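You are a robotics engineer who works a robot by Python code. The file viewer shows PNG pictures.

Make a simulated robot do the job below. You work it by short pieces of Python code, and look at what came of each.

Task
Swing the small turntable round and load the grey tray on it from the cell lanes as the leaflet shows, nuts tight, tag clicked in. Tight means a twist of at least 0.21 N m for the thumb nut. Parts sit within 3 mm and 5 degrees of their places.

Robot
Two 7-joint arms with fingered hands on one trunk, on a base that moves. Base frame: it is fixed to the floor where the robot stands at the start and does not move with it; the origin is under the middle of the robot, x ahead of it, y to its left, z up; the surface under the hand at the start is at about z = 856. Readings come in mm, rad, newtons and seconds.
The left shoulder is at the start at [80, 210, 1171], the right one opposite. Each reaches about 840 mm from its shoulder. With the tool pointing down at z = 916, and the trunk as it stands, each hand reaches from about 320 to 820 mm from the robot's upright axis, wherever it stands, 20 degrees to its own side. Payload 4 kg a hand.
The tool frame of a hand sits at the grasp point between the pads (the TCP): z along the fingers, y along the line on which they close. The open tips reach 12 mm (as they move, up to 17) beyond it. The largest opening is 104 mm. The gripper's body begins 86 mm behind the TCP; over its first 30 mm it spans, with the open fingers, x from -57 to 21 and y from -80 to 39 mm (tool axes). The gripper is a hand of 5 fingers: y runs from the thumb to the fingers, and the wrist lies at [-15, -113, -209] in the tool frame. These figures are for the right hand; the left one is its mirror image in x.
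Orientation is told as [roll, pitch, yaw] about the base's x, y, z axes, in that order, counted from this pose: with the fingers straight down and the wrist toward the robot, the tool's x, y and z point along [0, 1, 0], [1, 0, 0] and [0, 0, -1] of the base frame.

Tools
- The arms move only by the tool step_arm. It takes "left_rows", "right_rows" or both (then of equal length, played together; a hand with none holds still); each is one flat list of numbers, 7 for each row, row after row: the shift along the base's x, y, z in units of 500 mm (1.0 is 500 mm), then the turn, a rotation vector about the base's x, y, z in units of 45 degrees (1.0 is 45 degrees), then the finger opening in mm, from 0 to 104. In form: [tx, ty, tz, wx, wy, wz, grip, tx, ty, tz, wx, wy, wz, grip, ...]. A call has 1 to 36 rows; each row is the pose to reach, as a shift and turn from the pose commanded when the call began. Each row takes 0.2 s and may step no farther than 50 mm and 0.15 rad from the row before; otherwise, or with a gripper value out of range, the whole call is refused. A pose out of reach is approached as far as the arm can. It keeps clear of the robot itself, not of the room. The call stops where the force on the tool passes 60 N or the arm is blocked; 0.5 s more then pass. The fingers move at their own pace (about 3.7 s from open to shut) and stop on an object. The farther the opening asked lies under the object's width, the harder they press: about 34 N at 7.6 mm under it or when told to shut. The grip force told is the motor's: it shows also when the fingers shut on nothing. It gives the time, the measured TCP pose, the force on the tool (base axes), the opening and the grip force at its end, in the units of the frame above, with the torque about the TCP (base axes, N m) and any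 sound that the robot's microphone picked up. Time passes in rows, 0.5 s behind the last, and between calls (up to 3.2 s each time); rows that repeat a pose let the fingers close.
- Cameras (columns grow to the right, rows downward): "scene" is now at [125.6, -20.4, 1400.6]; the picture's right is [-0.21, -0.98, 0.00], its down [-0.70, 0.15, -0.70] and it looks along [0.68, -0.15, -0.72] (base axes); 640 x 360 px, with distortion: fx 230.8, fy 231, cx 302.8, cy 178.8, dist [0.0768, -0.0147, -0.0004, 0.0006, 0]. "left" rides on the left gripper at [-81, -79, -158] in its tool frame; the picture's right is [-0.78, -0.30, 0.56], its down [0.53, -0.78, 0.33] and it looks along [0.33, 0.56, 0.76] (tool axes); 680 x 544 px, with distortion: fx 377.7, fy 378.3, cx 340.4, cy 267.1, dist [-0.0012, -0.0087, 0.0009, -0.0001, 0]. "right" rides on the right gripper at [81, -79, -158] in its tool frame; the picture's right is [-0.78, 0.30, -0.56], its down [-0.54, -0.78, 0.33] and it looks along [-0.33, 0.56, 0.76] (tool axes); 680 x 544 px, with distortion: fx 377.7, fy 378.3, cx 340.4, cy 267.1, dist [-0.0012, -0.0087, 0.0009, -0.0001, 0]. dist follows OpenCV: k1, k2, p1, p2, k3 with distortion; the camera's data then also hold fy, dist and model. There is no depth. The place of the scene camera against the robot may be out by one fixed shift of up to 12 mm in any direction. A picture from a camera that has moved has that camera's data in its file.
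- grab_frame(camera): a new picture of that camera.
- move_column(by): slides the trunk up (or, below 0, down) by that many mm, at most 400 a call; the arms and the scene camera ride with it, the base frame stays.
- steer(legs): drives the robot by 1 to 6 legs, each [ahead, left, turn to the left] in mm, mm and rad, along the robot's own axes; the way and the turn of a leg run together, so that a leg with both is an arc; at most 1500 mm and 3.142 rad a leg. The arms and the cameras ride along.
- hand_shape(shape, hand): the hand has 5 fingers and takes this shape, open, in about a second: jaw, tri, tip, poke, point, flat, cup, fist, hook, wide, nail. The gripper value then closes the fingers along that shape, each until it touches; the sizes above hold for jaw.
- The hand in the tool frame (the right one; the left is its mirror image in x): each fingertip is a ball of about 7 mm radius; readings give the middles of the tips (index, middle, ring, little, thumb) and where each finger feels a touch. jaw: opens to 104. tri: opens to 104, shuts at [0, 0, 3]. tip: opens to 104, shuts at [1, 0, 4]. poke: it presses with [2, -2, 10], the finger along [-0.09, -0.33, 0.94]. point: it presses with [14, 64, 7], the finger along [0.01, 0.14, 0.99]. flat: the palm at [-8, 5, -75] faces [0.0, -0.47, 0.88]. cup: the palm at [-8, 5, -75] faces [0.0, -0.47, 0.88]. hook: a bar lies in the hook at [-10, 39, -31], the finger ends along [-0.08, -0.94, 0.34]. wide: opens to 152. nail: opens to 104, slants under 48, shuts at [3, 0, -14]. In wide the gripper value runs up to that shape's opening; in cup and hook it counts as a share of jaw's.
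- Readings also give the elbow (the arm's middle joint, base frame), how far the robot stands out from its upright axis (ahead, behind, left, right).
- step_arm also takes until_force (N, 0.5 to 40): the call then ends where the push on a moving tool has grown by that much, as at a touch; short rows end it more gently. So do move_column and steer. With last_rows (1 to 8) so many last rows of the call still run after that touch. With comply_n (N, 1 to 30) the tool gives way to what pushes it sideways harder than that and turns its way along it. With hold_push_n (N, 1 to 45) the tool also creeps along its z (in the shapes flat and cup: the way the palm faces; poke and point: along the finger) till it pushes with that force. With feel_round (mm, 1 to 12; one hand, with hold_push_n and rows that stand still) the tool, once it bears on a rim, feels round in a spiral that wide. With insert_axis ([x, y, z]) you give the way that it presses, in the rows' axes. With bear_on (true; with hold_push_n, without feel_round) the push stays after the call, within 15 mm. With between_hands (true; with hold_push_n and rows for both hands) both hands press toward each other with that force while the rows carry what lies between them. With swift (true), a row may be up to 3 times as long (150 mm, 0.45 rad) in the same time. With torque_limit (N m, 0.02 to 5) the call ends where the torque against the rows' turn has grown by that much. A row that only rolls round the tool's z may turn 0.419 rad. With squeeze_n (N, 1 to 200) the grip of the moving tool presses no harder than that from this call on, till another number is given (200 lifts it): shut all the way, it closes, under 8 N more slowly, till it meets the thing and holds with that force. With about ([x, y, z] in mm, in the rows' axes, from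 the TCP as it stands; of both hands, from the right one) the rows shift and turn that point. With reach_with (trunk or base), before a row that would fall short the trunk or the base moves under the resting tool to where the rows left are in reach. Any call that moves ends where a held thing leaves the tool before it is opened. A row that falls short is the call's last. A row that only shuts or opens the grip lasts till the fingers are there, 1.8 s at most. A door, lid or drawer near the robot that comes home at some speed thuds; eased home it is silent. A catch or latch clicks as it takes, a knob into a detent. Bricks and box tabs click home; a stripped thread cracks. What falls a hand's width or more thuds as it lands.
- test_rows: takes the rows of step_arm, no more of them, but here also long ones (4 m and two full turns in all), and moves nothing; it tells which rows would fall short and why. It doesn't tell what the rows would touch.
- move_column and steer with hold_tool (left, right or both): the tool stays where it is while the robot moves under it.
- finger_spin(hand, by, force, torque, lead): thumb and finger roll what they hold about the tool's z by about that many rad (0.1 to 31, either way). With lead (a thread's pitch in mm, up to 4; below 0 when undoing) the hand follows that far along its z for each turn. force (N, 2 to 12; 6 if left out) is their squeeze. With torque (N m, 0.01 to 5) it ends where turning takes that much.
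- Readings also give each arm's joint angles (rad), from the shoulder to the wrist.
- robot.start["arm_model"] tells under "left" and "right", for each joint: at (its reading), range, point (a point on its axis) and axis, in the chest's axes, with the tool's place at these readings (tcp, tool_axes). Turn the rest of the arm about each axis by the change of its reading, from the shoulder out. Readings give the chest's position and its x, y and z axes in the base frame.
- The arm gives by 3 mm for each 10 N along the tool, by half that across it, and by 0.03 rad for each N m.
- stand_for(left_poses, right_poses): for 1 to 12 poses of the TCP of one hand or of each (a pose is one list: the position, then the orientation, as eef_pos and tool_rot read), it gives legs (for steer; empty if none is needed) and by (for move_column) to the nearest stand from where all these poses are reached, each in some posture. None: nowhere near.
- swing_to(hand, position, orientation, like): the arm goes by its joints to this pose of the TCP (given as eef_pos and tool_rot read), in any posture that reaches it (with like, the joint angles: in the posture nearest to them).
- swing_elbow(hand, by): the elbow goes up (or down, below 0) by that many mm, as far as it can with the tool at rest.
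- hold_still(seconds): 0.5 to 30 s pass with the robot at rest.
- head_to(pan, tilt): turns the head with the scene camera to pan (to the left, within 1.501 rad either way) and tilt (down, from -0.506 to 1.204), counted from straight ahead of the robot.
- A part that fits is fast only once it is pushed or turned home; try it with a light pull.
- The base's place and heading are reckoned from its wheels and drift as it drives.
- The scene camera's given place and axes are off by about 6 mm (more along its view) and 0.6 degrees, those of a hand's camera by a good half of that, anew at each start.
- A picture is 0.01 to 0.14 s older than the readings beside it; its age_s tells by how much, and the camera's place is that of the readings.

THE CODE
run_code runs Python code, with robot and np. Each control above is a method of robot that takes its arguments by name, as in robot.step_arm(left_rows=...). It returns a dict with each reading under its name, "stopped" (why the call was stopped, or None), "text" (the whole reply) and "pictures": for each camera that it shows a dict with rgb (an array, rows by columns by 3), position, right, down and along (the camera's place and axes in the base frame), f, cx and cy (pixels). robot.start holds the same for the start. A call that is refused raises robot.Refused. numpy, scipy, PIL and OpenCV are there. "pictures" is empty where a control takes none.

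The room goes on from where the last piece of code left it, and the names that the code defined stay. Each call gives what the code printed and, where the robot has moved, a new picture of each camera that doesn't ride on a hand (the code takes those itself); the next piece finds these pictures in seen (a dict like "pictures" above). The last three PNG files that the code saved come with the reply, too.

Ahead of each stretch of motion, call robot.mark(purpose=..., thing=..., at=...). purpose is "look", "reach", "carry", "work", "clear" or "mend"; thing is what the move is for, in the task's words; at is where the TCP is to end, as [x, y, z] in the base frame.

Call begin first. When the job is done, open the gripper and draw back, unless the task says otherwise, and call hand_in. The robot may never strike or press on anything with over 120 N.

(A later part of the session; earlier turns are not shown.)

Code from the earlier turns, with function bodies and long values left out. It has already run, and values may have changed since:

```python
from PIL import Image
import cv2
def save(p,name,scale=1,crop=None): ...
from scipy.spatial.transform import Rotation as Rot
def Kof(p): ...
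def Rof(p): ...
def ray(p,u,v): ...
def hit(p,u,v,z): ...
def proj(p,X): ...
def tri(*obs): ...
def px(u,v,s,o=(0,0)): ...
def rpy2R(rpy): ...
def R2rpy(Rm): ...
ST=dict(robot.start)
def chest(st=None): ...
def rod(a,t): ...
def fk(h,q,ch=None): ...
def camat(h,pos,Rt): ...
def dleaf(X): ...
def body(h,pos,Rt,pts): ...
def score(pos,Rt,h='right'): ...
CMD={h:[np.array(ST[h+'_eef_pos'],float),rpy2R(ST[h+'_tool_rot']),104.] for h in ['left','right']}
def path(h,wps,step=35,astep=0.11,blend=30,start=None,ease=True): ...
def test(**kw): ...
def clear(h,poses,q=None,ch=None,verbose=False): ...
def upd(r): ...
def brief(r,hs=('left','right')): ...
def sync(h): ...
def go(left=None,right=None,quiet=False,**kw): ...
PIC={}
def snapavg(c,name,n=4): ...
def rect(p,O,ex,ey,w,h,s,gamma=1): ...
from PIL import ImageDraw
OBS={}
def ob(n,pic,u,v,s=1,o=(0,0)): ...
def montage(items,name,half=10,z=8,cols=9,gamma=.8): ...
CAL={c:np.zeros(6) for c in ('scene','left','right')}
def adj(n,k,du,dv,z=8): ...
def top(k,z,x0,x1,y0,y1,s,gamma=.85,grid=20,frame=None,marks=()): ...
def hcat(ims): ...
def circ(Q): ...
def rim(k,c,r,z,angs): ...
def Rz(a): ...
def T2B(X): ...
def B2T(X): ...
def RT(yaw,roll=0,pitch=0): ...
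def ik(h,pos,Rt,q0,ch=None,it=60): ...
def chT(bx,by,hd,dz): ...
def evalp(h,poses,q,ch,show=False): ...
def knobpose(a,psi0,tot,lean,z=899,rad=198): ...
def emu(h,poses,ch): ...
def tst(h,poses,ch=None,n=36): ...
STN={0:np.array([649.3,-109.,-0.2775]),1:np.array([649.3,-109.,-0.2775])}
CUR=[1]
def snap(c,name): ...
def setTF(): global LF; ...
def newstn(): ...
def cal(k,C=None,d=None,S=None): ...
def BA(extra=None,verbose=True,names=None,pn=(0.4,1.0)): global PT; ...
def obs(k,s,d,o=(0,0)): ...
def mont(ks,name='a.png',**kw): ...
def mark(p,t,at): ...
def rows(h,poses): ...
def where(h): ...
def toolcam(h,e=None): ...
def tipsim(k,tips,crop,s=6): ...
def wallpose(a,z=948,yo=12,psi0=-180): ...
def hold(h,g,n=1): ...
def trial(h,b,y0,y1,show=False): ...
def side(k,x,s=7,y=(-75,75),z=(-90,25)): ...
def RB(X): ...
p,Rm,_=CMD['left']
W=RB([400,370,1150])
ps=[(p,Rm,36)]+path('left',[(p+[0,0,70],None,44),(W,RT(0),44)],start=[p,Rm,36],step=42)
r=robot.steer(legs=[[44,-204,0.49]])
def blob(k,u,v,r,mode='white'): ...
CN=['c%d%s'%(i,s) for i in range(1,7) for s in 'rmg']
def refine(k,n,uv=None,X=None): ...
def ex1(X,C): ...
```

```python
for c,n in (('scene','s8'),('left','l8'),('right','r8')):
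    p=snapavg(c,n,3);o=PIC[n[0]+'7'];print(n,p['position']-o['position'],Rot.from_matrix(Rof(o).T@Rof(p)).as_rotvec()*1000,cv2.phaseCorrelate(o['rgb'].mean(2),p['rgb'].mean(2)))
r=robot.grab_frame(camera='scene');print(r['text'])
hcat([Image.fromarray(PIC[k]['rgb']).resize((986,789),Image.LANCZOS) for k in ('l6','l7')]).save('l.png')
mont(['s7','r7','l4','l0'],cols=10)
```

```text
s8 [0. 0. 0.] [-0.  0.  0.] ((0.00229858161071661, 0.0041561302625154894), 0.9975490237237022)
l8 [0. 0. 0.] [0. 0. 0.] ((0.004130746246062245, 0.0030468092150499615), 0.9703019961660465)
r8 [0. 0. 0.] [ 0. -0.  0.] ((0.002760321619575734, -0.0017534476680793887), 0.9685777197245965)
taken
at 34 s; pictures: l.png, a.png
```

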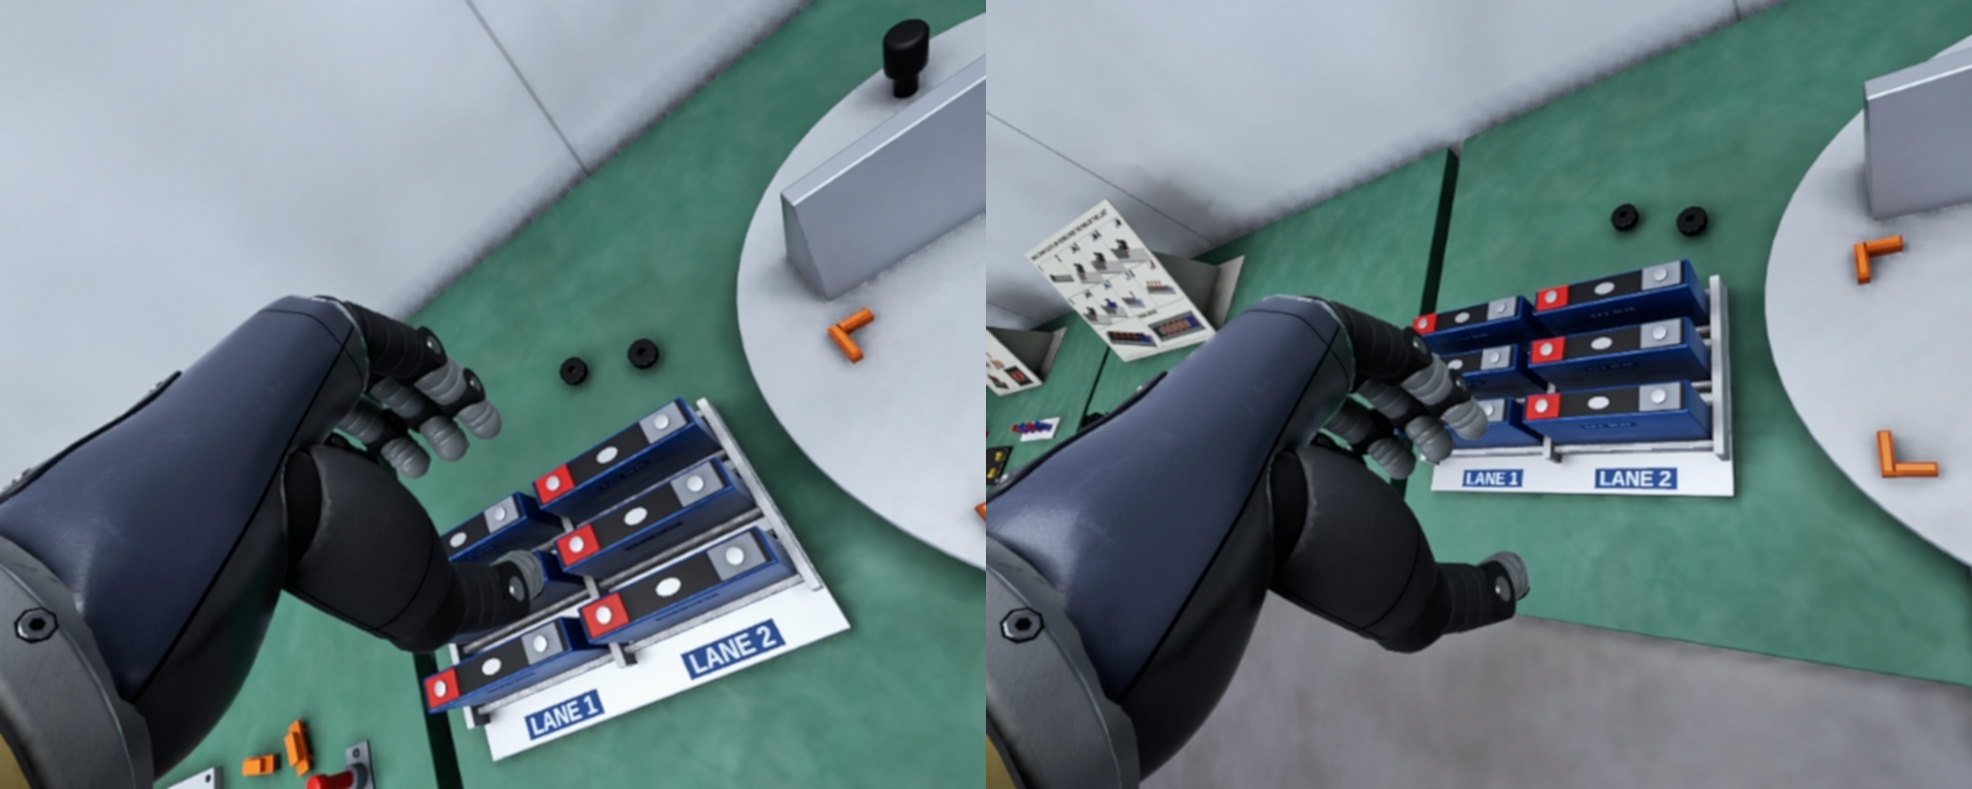

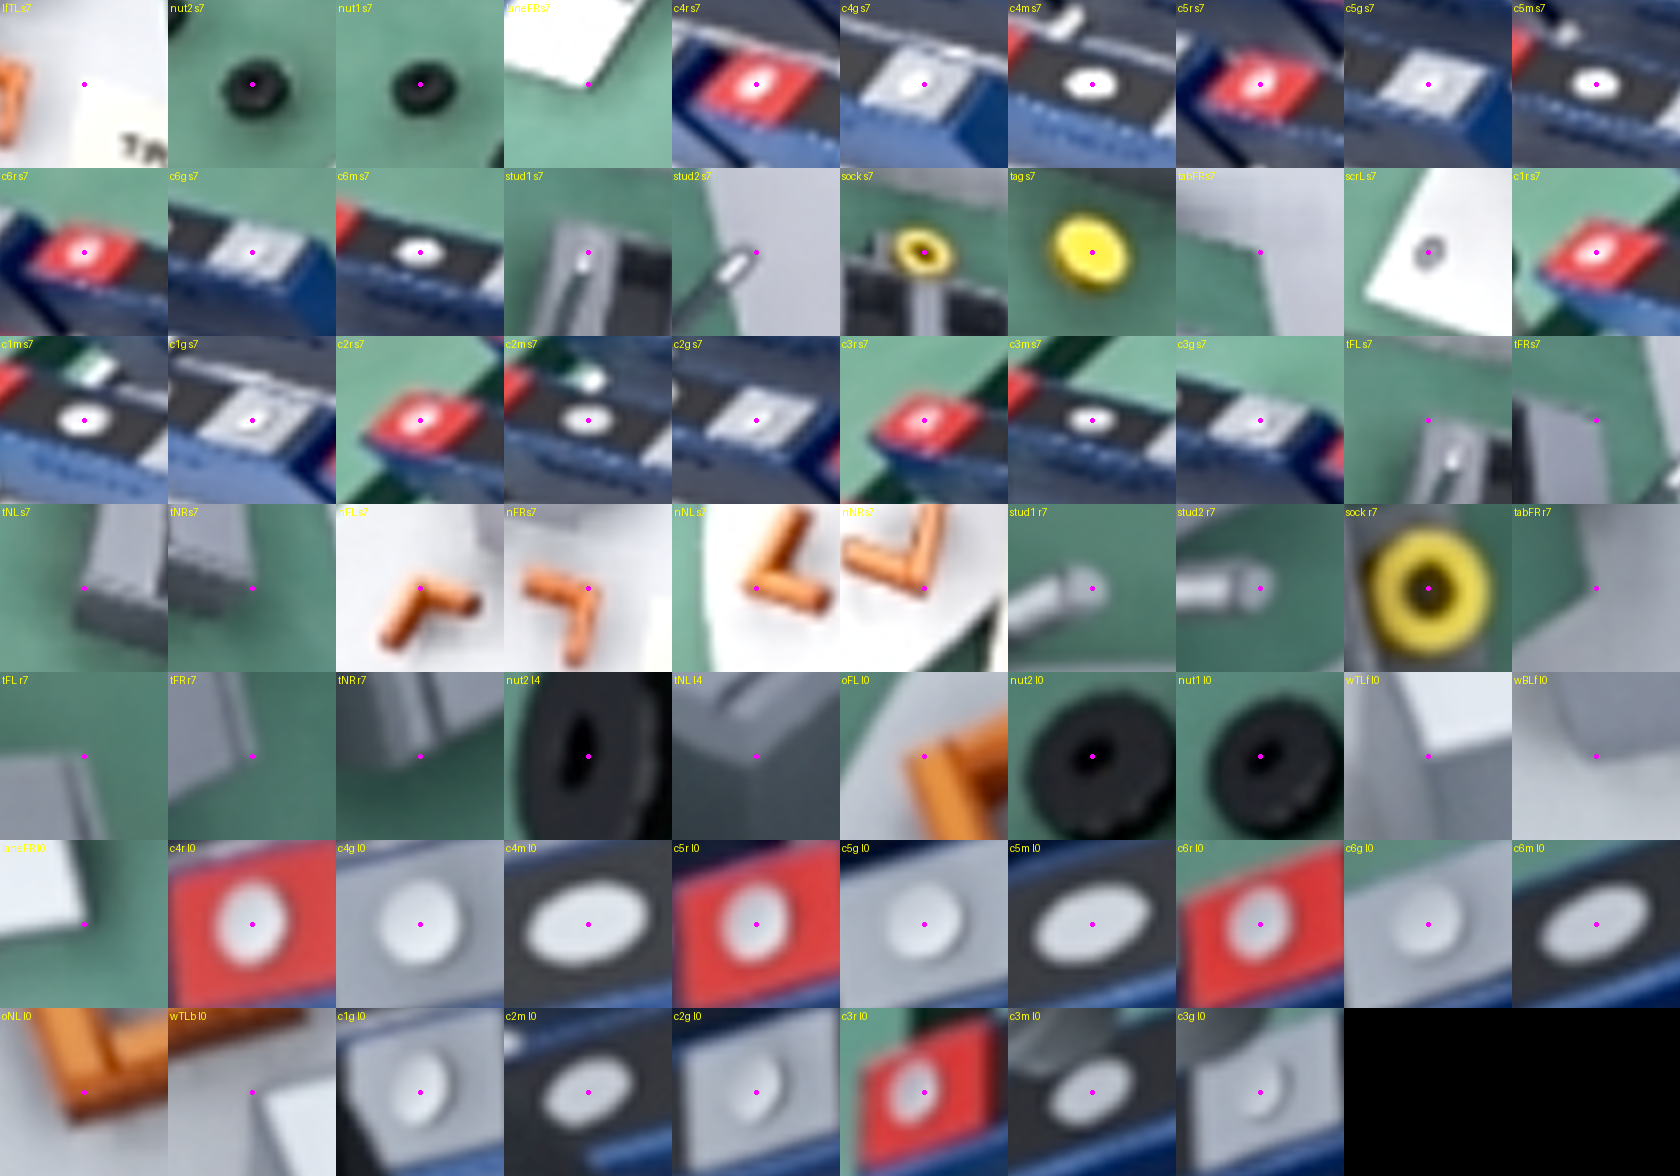

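```python
def BA(extra=None,verbose=True,pn=(0.7,1.5)):
    global PT
    names=[n for n in OBS if len(OBS[n])>1];pics=sorted({k for n in names for k in OBS[n]});sts=[s for s in STN if s]
    X0=[tri(*[(cal(k),*uv) for k,uv in OBS[n].items()])[0] for n in names]
    x=np.r_[CAL['scene'],CAL['left'],CAL['right'],np.zeros(6*len(pics)),np.ravel([STN[s]*[1,1,1000] for s in sts]),np.ravel(X0)];o1=18+6*len(pics);o=o1+3*len(sts);N=len(x)
    idx={k:(np.array([i for i,n in enumerate(names) if k in OBS[n]]),np.array([OBS[n][k] for n in names if k in OBS[n]])) for k in pics}
    def un(x):
        S={0:STN[0]};S.update({s:x[o1+3*i:o1+3*i+3]/[1,1,1000] for i,s in enumerate(sts)});return {'scene':x[:6],'left':x[6:12],'right':x[12:18]},S,x[o:].reshape(-1,3)
    def pri(x):
        C,S,X=un(x)
        return np.concatenate([x[:6]/[9,9,11,8,8,8],x[6:12]/[2.5,2.5,4,4,4,4],x[12:18]/[2.5,2.5,4,4,4,4],x[18:o1]/np.tile(np.repeat(pn,3),len(pics))]+[(S[s]-S[s-1])/[20,20,.03] for s in sts]+([np.array(extra(dict(zip(names,X)),C))] if extra else []))
    def fp(x,j):
        C,S,X=un(x);k=pics[j];return (proj(cal(k,C,x[18+6*j:24+6*j],S),X[idx[k][0]])-idx[k][1]).ravel()
    for it in range(9):
        r0=pri(x)
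        if it in (0,4):
            Jp=np.zeros((len(r0),N))
            for i in range(N): y=x.copy();y[i]+=1e-3;Jp[:,i]=(pri(y)-r0)/1e-3
        H=Jp.T@Jp;g=Jp.T@r0
        for j,k in enumerate(pics):
            r=fp(x,j);J=np.zeros((len(r),N));cb={'scene':0,'left':6,'right':12}[PIC[k]['cam']]
            for i in range(6): y=x.copy();y[cb+i]+=1e-3;J[:,cb+i]=J[:,18+6*j+i]=(fp(y,j)-r)/1e-3
            if PIC[k]['stn']:
                for i in range(3): c=o1+3*sts.index(PIC[k]['stn'])+i;y=x.copy();y[c]+=1e-3;J[:,c]=(fp(y,j)-r)/1e-3
            for i in range(3):
                y=x.copy();y[o+i::3]+=1e-3;J[np.arange(len(r)),o+3*np.repeat(idx[k][0],2)+i]=(fp(y,j)-r)/1e-3
            w=1/.4**2/(1+(r/.9)**2*(it>2));H+=J.T@(J*w[:,None]);g+=J.T@(w*r)
        x=x-np.linalg.solve(H+1e-6*np.eye(N),g)
    C,S,X=un(x);CAL.update(C);STN.update(S);setTF();PT=dict(zip(names,X));msg=[]
    for j,k in enumerate(pics):
        PIC[k]['d']=x[18+6*j:24+6*j];e=fp(x,j).reshape(-1,2)
        msg.append('%s %.2f d%.1f %s'%(k,np.sqrt((e**2).mean()),np.linalg.norm(PIC[k]['d'][:3]),' '.join(names[i]+str(ee.round(1)) for i,ee in zip(idx[k][0],e) if np.abs(ee).max()>1.3)))
    print('; '.join(msg));sd=np.sqrt(np.diag(np.linalg.inv(H+1e-6*np.eye(N))));print({k:v.round(1) for k,v in CAL.items()},'sd',sd[6:18].round(1),STN[CUR[0]])
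    if verbose: print('; '.join('%s %s'%(n,PT[n].round(1)) for n in PT if verbose is True or n in verbose))
sc=986/680
obs('l6',sc,dict(c6r=(553,483),c6m=(607,454),c6g=(662,422),c5r=(576,545),c5m=(636,515),c5g=(696,483),c4r=(603,614),c4m=(669,586),c4g=(735,555),c3m=(458,540),c3g=(500,514),c1r=(440,689),c1m=(492,666),c1g=(541,643),nut1=(571,371),nut2=(642,352),laneFR=(851,627),laneFL=(493,761),nFL=(831,328),WTLn=(789,207),WTLx=(781,192)))
obs('l7',sc,{n:(u-986,v) for n,(u,v) in dict(c6r=(1551,297),c6m=(1604,288),c6g=(1660,273),c5r=(1547,349),c5m=(1602,343),c5g=(1660,332),c4r=(1542,406),c4m=(1598,402),c4g=(1659,396),c3r=(1423,324),c3m=(1462,317),c3g=(1500,306),c2g=(1495,356),nut1=(1623,215),nut2=(1691,218),laneFR=(1734,495),laneFL=(1432,490),nFL=(1857,245),nNL=(1882,472),WTLn=(1869,98),WTLx=(1865,82)).items()})
for n in CN:
    for k in ('l6','l7'):
        if k in OBS[n]:
            b=refine(k,n,OBS[n][k])
            if b and np.hypot(*(np.array(b)-OBS[n][k]))<1.2: OBS[n][k]=b
adj('nut2','l4',-9,-4);adj('tNL','l4',-5,4);adj('tNR','r7',-18,10);adj('tFR','r7',5,3);adj('tabFR','r7',-3,6);adj('tNL','s7',-7,5);adj('sock','r7',1,2);adj('stud2','s7',-5,2);adj('stud2','r7',-3,0);adj('nut1','s7',3,2);adj('nut2','s7',3,3);adj('lfTL','s7',-4,0)
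BA(ex1)
```

```text
l0 0.27 d0.5 ; l2 0.22 d0.5 ; l3 0.42 d0.6 ; l4 0.08 d0.6 ; l6 0.34 d0.7 WTLn[ 0.  -1.8]; l7 0.17 d0.2 ; r0 0.31 d0.5 ; r1 0.40 d0.6 ; r2 0.36 d0.7 ; r7 0.24 d0.5 ; s0 0.33 d0.3 c6g[-1.6 -0.5]; s1 0.25 d0.2 ; s2 0.33 d0.2 ; s7 0.29 d0.3 
{'scene': array([  4.4,  16.7, -11.4, -14.6,   8.7,   1.1]), 'left': array([ 4.5, -2.7, -5.4,  1.5, -2.4,  1.1]), 'right': array([1.3, 0.3, 6. , 1.6, 2.7, 3.1])} sd [1.2 0.9 1.4 1.9 2.3 1.7 1.5 1.3 1.6 2.2 2.  1.9] [ 650.539 -108.998   -0.273]
lfTL [ -52.3 -192.2 1066.7]; lfBL [-203.7 -192.8  806.9]; oFL [135.1 156.6 869.5]; oFR [ 135.4 -166.7  869.5]; nut2 [139.9 294.2 818. ]; nut1 [168.2 368.2 817.9]; wTRf [-100.8 -152.6  966.6]; wTRb [ -86.9 -152.6  965.9]; wBRf [-122.  -152.9  859.7]; wTLf [-100.1  145.   966.3]; wBLf [-121.   144.2  859.9]; laneFR [-144.3  264.   808.8]; c4r [-84.7 401.8 905.4]; c4g [-85.2 297.8 905.3]; c4m [-85.  349.4 901.5]; c5r [-29.8 401.7 905.4]; c5g [-30.6 297.6 905.3]; c5m [-30.2 349.3 901.5]; c6r [ 25.1 401.5 905.4]; c6g [ 24.2 297.5 905.3]; c6m [ 24.8 349.2 901.5]; lfTR [ -55.1 -610.4 1068.7]; lfBR [-203.9 -615.1  807.1]; stud1 [ 254.6 -300.   922.2]; stud2 [ 241.1 -592.4  922.5]; sock [ 346.  -449.7  833.2]; tag [ 123.3 -438.8  822.1]; tabFR [ 412.4 -653.8  799.2]; oNL [-37.6 157.3 862.6]; wTLb [-85.8 144.9 967.9]; scrL [-240.3  101.2  812.5]; knob [-197.4   -3.9  914.8]; scrR [-240.6 -108.3  812.5]; c1r [-84.3 564.  905.4]; c1m [-84.4 511.2 901.5]; c1g [-84.9 459.6 905.3]; c2r [-30.1 564.3 905.3]; c2m [-29.5 511.1 901.5]; c2g [-30.6 459.4 905.3]; c3r [ 25.8 563.4 905.4]; c3m [ 25.5 511.1 901.5]; c3g [ 24.7 459.1 905.3]; tFL [ 335.  -294.1  838.5]; tFR [ 319.9 -604.7  838.4]; tNL [ 173.8 -285.8  838.4]; tNR [ 159.4 -597.1  838.4]; nFL [ 38.  158.  866.9]; nNL [-135.9  160.3  856.2]; laneFL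 [-143.1  600.3  805.3]; WTLn [ 93.2 143.1 955.4]; WTLx [ 97.2 144.4 966.8]
at 34 s; pictures: none, as the robot has not moved
```

```python
del OBS['WTLn']
def sync(h):
    # average the TCP reading with the one implied by the hand camera's place
    p=robot.grab_frame(camera=h)['pictures'][h];Rt=rpy2R(ST[h+'_tool_rot'])
    ks=[k for k in PIC if PIC[k]['cam']==h];off=np.mean([PIC[k]['Rt'].T@(PIC[k]['position']-PIC[k]['tcp']) for k in ks],0)
    p2=p['position']-Rt@off;p1=np.array(ST[h+'_eef_pos'],float)
    CMD[h][0]=(p1+p2)/2 if np.linalg.norm(p1-p2)<3 else p1;CMD[h][1]=Rt
sync('left');sync('right')
TY=-2.7;TC=np.array([247,-445.4,838.4]);GP=TC+Rz(np.radians(TY))@[4,-22,-13]
ps=path('right',[(T2B([205,-460,1060]),RT(-78),72),(T2B(GP+[0,0,55]),RT(-90+TY),72)],step=38,astep=.13)
print(len(ps),evalp('right',ps,ST['right_joint angles'],chest()));print(tst('right',ps+[(T2B(GP),RT(-90+TY))]))
```

```text
22 (np.float64(72.74344728931698), np.float64(1.2574467263920072e-06), np.float64(0.0030758632591108004), array([ 0.938,  1.016, -1.631,  0.866,  0.631, -1.568,  2.244]))
every row is in reach
at 34 s; pictures: scene
```

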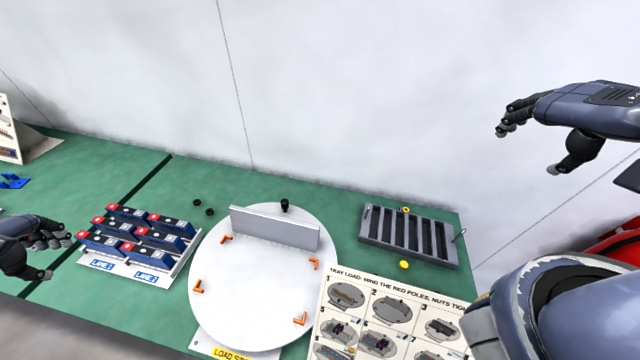

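```python
mark('reach','grey tray',T2B(GP))
n=max(i for i,p in enumerate(ps) if p[0][2]>965)+1
r=go(right=ps[:n]);where('right');print('elbow',B2T(ST['right_elbow']))
save(snapavg('right','r9',3),'r.png',2)
```

```text
t: 38.4 | right_eef_pos: [745.9, -621.3, 972.3] | right_tool_rot: [-0.005, 0.005, -1.757] | right_wrist_force: [-0.2, 0.1, 0.1] | right_ft_torque: [0.04, 0.02, -0.02] | right_width: 72.7 | right_grip_force: 0.1 | right_shape: jaw | right_joint angles: [1.152, 1.103, -1.597, 1.321, 0.595, -1.806, 2.155] | right_elbow: [485.1, -644.0, 1215.2] | right joints allow a turn about the tool's z of: [1.396, -1.745] | robot x, y, heading: [219.5, -235.3, 0.217] | chest position: [221.8, -232.6, 1350.2]
right T pos [ 230.  -467.6  972.3] rpy [ -0.3   0.3 -85. ] F [-0.2  0.   0.1] Tq [ 0.03  0.03 -0.02] w 72.7 gf 0.1 tips [[5.8, 43.6, 3.4], [-10.8, 42.3, 2.6], [-26.4, 42.6, 0.4], [-43.2, 45.0, -13.9], [0.1, -44.3, 3.1]]
elbow [ -15.04  -559.796 1215.2  ]
at 38 s; pictures: scene, r.png
```

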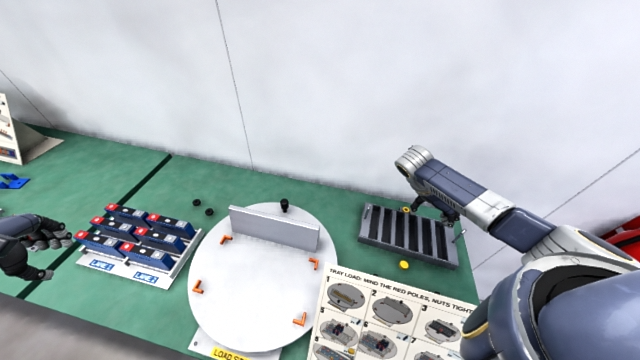

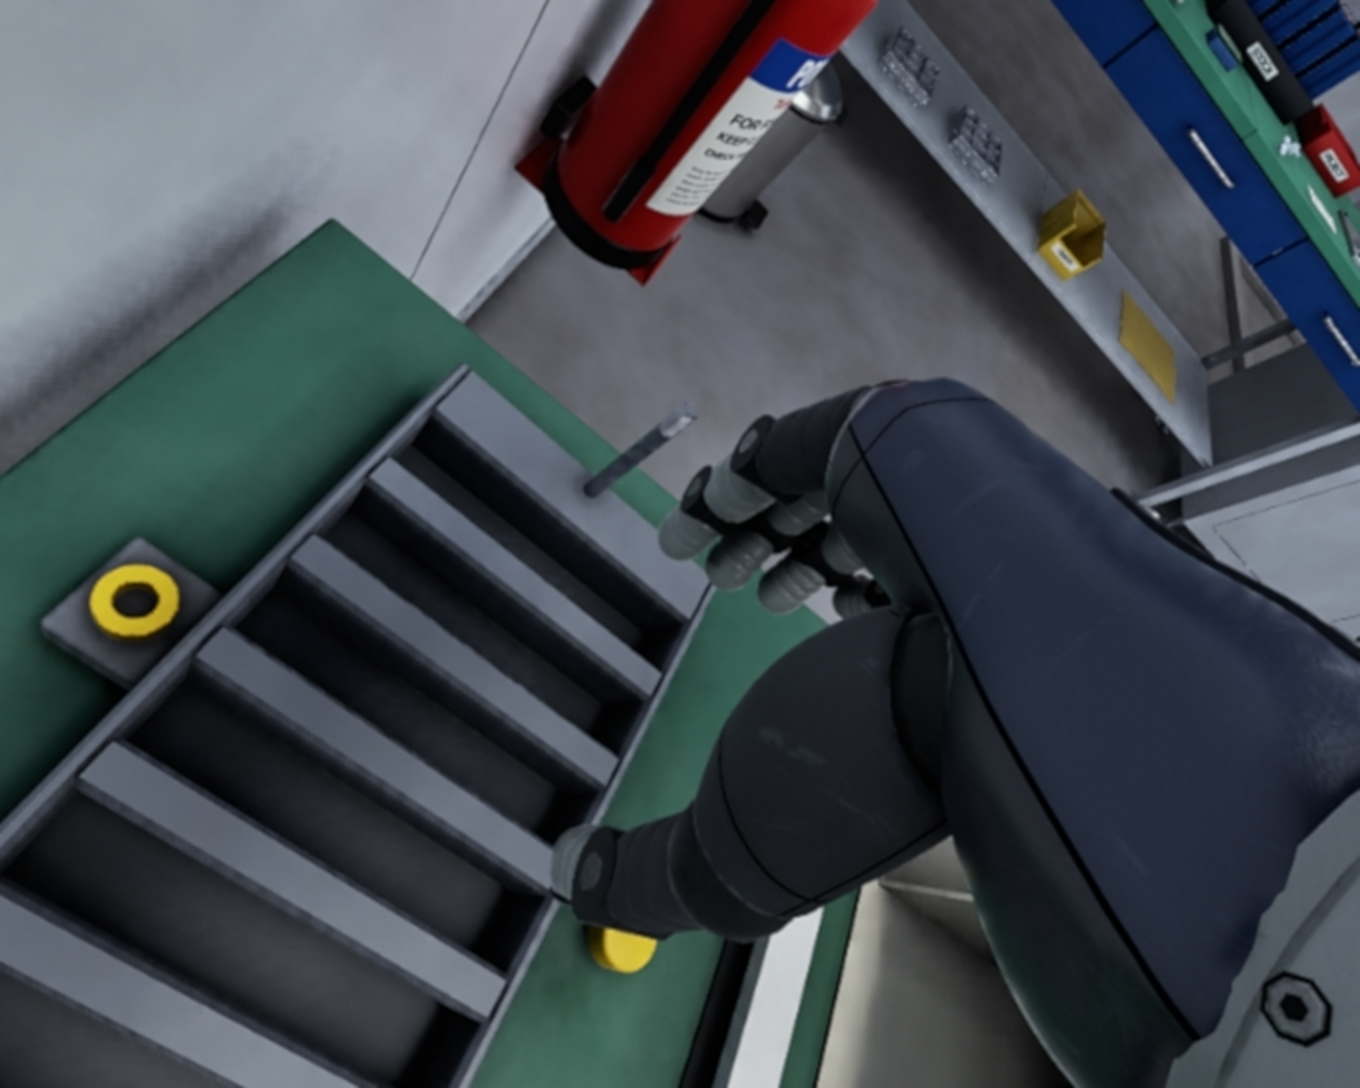

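```python
obs('r9',2,dict(tabFR=(332,218),tFR=(466,363),stud2=(691,409),sock=(134,600)))
BA(ex1,verbose=['tFL','tFR','tNL','tNR','sock','stud1','stud2','tag','tabFR'])
hcat([top('r9',838,140,380,-620,-360,4),top('r9',812,-60,180,-560,-360,4)]).save('a.png')
sync('right')
print(evalp('right',path('right',[(T2B(GP+[0,0,55]),RT(-90+TY),72),(T2B(GP),)]),ST['right_joint angles'],chest(),True))
```

```text
l0 0.28 d0.4 ; l2 0.22 d0.4 ; l3 0.43 d0.6 ; l4 0.09 d0.8 ; l6 0.21 d0.6 ; l7 0.16 d0.3 ; r0 0.31 d0.4 ; r1 0.39 d0.5 ; r2 0.39 d0.7 ; r7 0.29 d0.3 ; r9 0.08 d0.5 ; s0 0.33 d0.3 c6g[-1.6 -0.5]; s1 0.27 d0.2 ; s2 0.33 d0.3 ; s7 0.30 d0.4 
{'scene': array([  5.1,  16.2, -11.7, -14.5,   8.2,   0. ]), 'left': array([ 4.3, -2.9, -5.6,  1.1, -2.3,  0.1]), 'right': array([2.1, 0.7, 6.9, 2.3, 2.9, 2.2])} sd [1.2 0.9 1.4 1.8 2.2 1.5 1.4 1.  1.3 1.9 1.7 1.7] [ 650.717 -108.987   -0.273]
stud1 [ 256.2 -300.5  922.2]; stud2 [ 243.1 -593.4  922.5]; sock [ 351.6 -450.6  828.8]; tag [ 125.1 -439.7  821.6]; tabFR [ 416.5 -655.6  797.3]; tFL [ 336.7 -294.7  838.7]; tFR [ 321.8 -605.9  838.7]; tNL [ 175.  -286.5  838.5]; tNR [ 161.1 -598.1  838.5]
[ 233. -467.  958.] cl 96 5 e 0.0 [ 1.11  1.09 -1.61  1.25  0.6  -1.77  2.17] elb [  -8. -555. 1213.] wr [ 212. -356. 1168.]
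[ 240. -468.  929.] cl 88 5 e 0.0 [ 1.06  1.06 -1.62  1.13  0.59 -1.71  2.2 ] elb [  -4. -541. 1204.] wr [ 223. -355. 1138.]
[ 246. -468.  900.] cl 81 5 e 0.0 [ 1.    1.02 -1.61  0.99  0.59 -1.64  2.23] elb [   1. -525. 1194.] wr [ 233. -354. 1109.]
[ 249. -468.  870.] cl 74 5 e 0.0 [ 0.93  0.98 -1.6   0.86  0.59 -1.57  2.24] elb [   4. -508. 1185.] wr [ 240. -353. 1080.]
[ 250. -468.  840.] cl 66 5 e 0.0 [ 0.87  0.95 -1.6   0.74  0.58 -1.48  2.24] elb [   6. -493. 1176.] wr [ 240. -353. 1050.]
[ 250. -468.  825.] cl 63 5 e 0.0 [ 0.84  0.93 -1.59  0.67  0.58 -1.43  2.24] elb [   6. -484. 1171.] wr [ 240. -353. 1035.]
(np.float64(62.876374570458424), np.float64(6.266263916860576e-08), np.float64(0.24030727382187833), array([ 0.837,  0.929, -1.593,  0.668,  0.585, -1.434,  2.242]))
at 38 s; pictures: a.png
```

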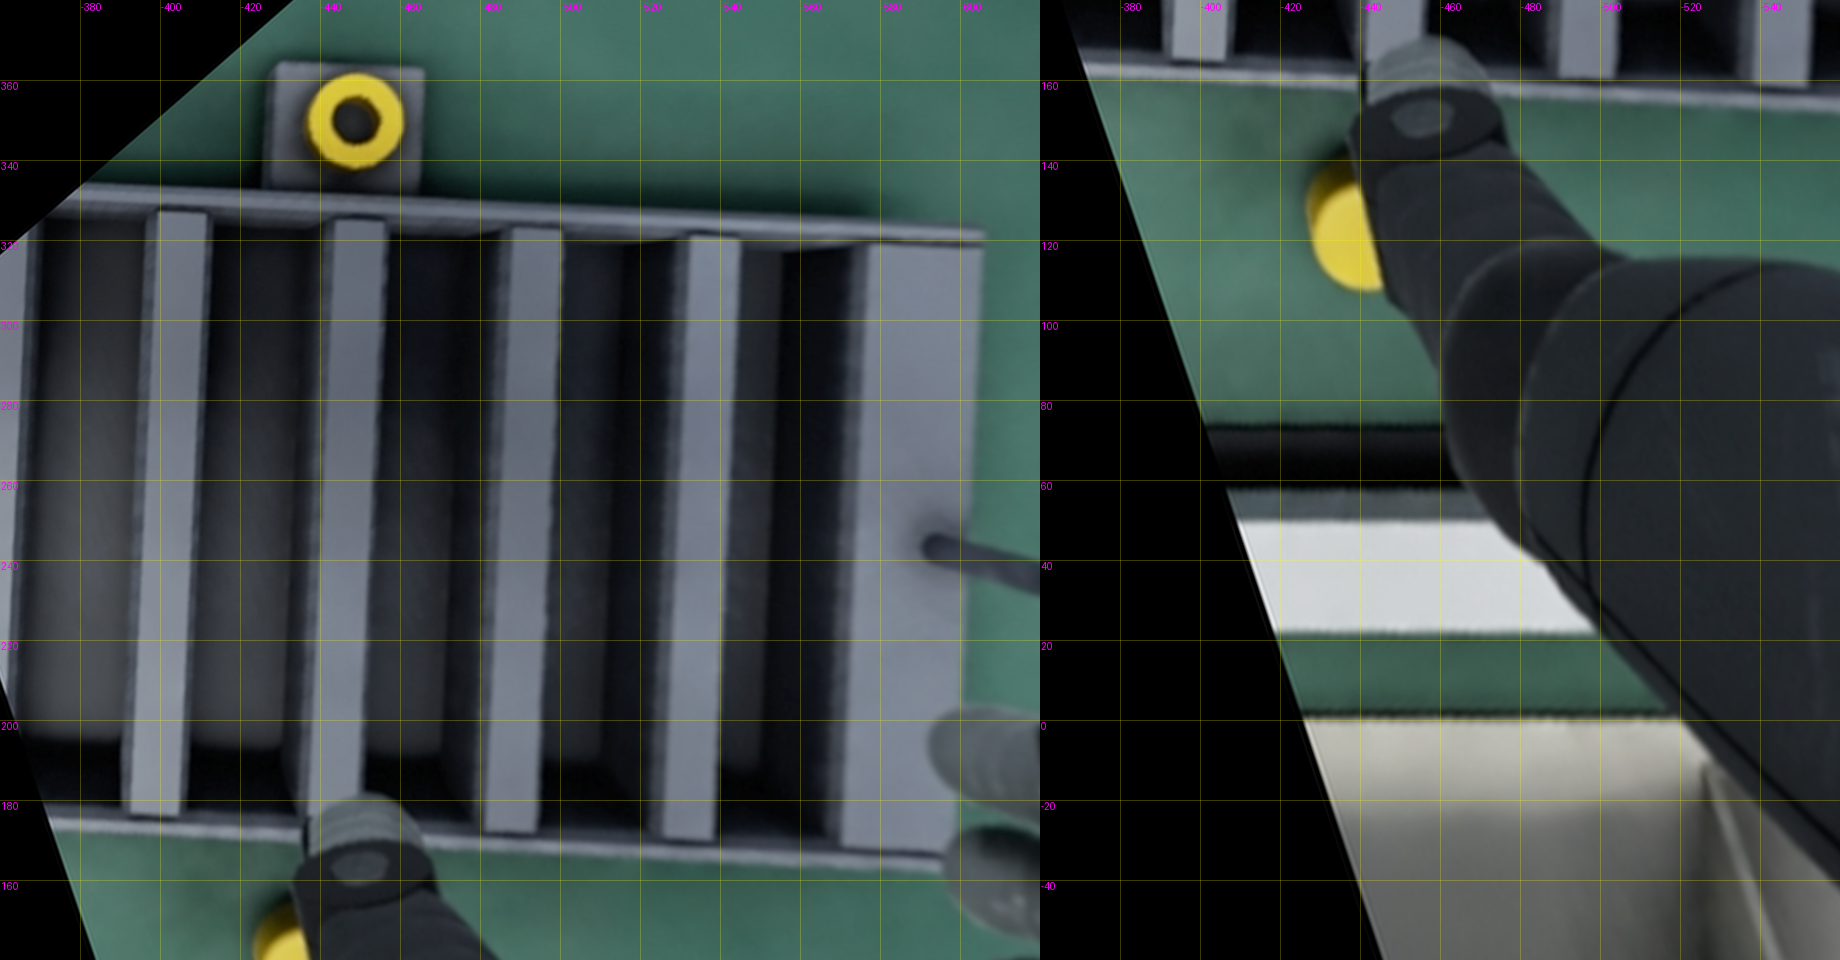

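```python
TC=np.array([248.5,-446.3,838.4]);TY=-2.75;GP=TC+Rz(np.radians(TY))@[4,-22.25,-13]
r=go(right=path('right',[(T2B(GP+[-2,0,70]),RT(-90+TY),73),(T2B(GP+[0,0,32]),)],step=30),quiet=True);where('right');sync('right')
r=go(right=path('right',[(T2B(GP+[0,0,24]),RT(-90+TY),73),(T2B(GP),)],step=5,ease=False,blend=0),until_force=6,quiet=True);where('right');print('elbow',B2T(ST['right_elbow']))
snapavg('right','r10',3)
if not r['stopped']:
    r=go(right=hold('right',45,2),squeeze_n=30);where('right')
save(PIC['r10'],'a.png',2);save(snapavg('right','r11',3),'r.png',2)
```

```text
right T pos [ 250.7 -467.1  856.7] rpy [  0.6  -0.3 -93. ] F [ 0.5  0.1 -0.1] Tq [-0.03 -0.01  0.04] w 73.4 gf 0.0 tips [[5.8, 43.6, 3.4], [-10.8, 42.3, 2.6], [-26.6, 43.7, 0.3], [-43.2, 45.0, -13.9], [0.1, -44.3, 3.1]]
right T pos [ 248.9 -467.   827. ] rpy [ -0.2  -0.2 -92.9] F [-0.   2.4  1.2] Tq [-0.12  0.01 -0.06] w 73.0 gf 0.0 tips [[5.8, 43.6, 3.4], [-10.8, 40.7, 4.7], [-26.6, 43.7, 0.3], [-43.2, 45.0, -13.9], [0.1, -44.3, 3.1]]
elbow [   1.958 -486.58  1168.4  ]
t: 43.3 | right_eef_pos: [763.9, -627.3, 824.5] | right_tool_rot: [-0.004, 0.002, -1.887] | right_wrist_force: [-1.4, 0.1, 0.0] | right_mean force: [-0.83, -0.37, 0.29] | right_ft_torque: [0.02, 0.01, 0.09] | right_width: 48.5 | right_grip_force: 15.3 | right_shape: jaw | right_touch: [[5.6, 30.1, 4.9], [-10.6, 28.8, 4.2], [-26.9, 29.3, -0.5], [-41.7, 29.1, -11.2], [0.2, -30.1, 2.7]] | right_joint angles: [0.86, 0.923, -1.578, 0.696, 0.562, -1.447, 2.231] | right_elbow: [522.0, -579.3, 1169.7] | right joints allow a turn about the tool's z of: [0.524, -2.967] | robot x, y, heading: [219.4, -235.3, 0.217] | chest position: [220.9, -231.8, 1350.1]
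right T pos [ 248.6 -468.6  824.5] rpy [ -0.2   0.1 -92.5] F [-1.4 -0.3  0. ] Tq [0.02 0.02 0.09] w 48.5 gf 15.3 tips [[6.1, 33.9, 3.7], [-10.3, 33.9, 4.0], [-26.6, 34.2, -0.2], [-42.9, 33.1, -12.7], [1.3, -35.0, 2.7]]
at 43 s; pictures: scene, a.png, r.png
```

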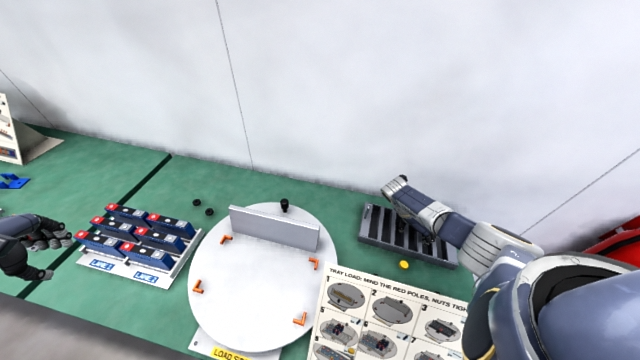

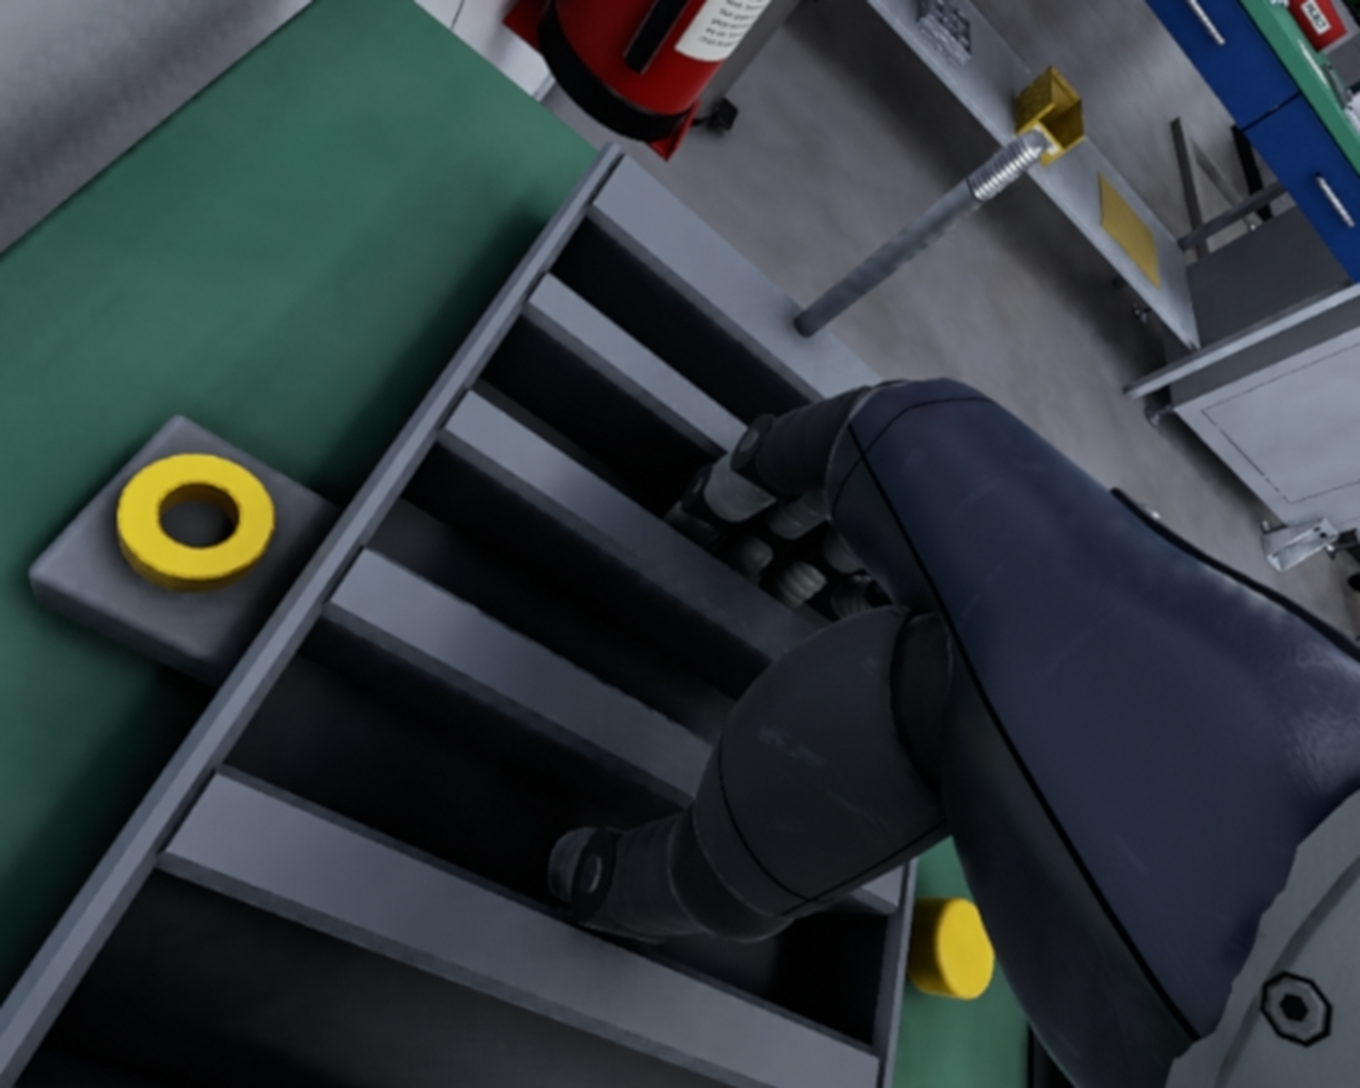

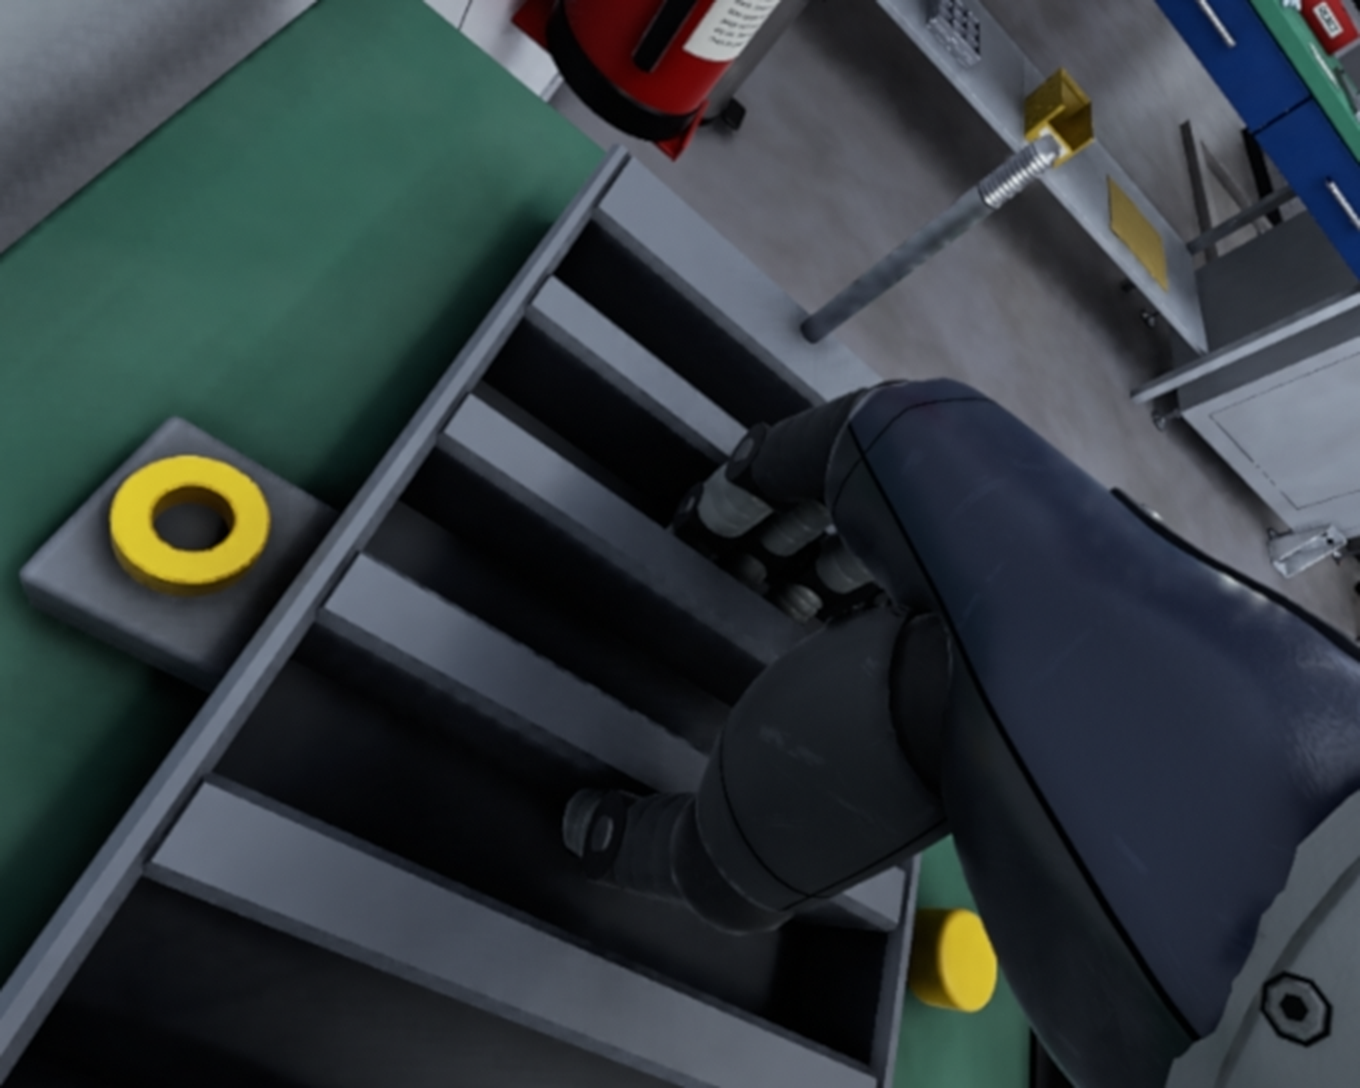

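```python
obs('r9',2,dict(b2r=(113,740),b2l=(80,777),b3r=(222,628),b3l=(197,656),b4r=(314,534),b4l=(292,557),b5r=(388,458),b5l=(369,477),b2rn=(505,980),sb2=(591,489)))
obs('r10',2,dict(b2r=(219,771),b2l=(162,851),b3r=(365,548),b3l=(329,601),b4r=(470,391),b4l=(445,428),b5r=(548,274),b5l=(529,302),b2rn=(878,1057),sock=(198,515),tFR=(613,141),sb2=(804,325)))
BA(ex1,verbose=['tFL','tFR','tNL','tNR','sock','stud1','stud2','tag','b2r','b2l','b3r','b3l','b4r','b4l','b5r','b5l','b2rn','sb2'])
mark('carry','grey tray',T2B([-52,18,877]))
p,Rm,_=CMD['right']
r=go(right=[(p,Rm,0)]+[(p+[0,0,z],Rm,0) for z in (3,9,18,30,45,58,65)]);where('right')
save(snapavg('right','r12',3),'r.png',2)
```

```text
l0 0.28 d0.5 ; l2 0.22 d0.4 ; l3 0.43 d0.6 ; l4 0.09 d0.8 ; l6 0.21 d0.6 ; l7 0.16 d0.3 ; r0 0.31 d0.4 ; r1 0.39 d0.5 ; r10 0.10 d0.6 ; r2 0.39 d0.7 ; r7 0.28 d0.2 ; r9 0.18 d0.7 ; s0 0.33 d0.3 c6g[-1.6 -0.5]; s1 0.26 d0.2 ; s2 0.33 d0.3 ; s7 0.30 d0.4 
{'scene': array([  5.2,  16.3, -12.1, -14.2,   8.3,   0.1]), 'left': array([ 4.2, -2.9, -5.8,  1.3, -2.3,  0.2]), 'right': array([2.2, 1.1, 6.6, 2.6, 3.3, 2.3])} sd [1.2 0.9 1.3 1.8 2.2 1.5 1.3 0.9 1.3 1.8 1.7 1.6] [ 650.764 -108.959   -0.273]
stud1 [ 256.2 -300.9  922.5]; stud2 [ 243.  -593.8  922.8]; sock [ 351.2 -450.9  829.4]; tag [ 125.1 -440.1  821.6]; tFL [ 337.  -295.   838.6]; tFR [ 322.2 -606.6  838.6]; tNL [ 175.1 -286.8  838.4]; tNR [ 161.3 -598.6  838.4]; b2r [ 326.2 -411.9  841.4]; b2l [ 327.1 -400.   831.2]; b3r [ 324.2 -455.4  840.1]; b3l [ 324.7 -445.1  835.4]; b4r [ 322.  -501.   837.5]; b4l [ 322.5 -489.4  837. ]; b5r [ 319.9 -544.2  838.9]; b5l [ 320.5 -532.4  838.9]; b2rn [ 176.4 -405.2  837.9]; sb2 [ 243.  -593.9  840.1]
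t: 45.6 | right_eef_pos: [765.0, -628.1, 891.1] | right_tool_rot: [-0.003, 0.0, -1.89] | right_wrist_force: [-0.9, -0.3, -7.1] | right_ft_torque: [-0.15, 0.05, 0.08] | right_width: 45.2 | right_grip_force: 30.4 | right_shape: jaw | right_touch: [[6.3, 28.8, 4.1], [-11.1, 29.4, 4.2], [-27.1, 27.7, 0.6], [-42.6, 28.1, -10.8], [1.0, -31.0, 2.3]] | right_joint angles: [0.977, 1.004, -1.58, 0.944, 0.574, -1.63, 2.231] | right_elbow: [511.5, -611.1, 1191.3] | right joints allow a turn about the tool's z of: [0.873, -1.92] | robot x, y, heading: [219.5, -235.3, 0.217] | chest position: [222.7, -232.6, 1349.5]
right T pos [ 249.9 -469.2  891.1] rpy [ -0.2   0.  -92.7] F [-0.8 -0.5 -7.1] Tq [-0.16  0.01  0.08] w 45.2 gf 30.4 tips [[5.7, 33.9, 4.4], [-11.0, 32.7, 3.9], [-28.5, 32.8, 0.1], [-42.0, 32.5, -12.1], [1.3, -35.0, 2.7]]
at 46 s; pictures: scene, r.png
```

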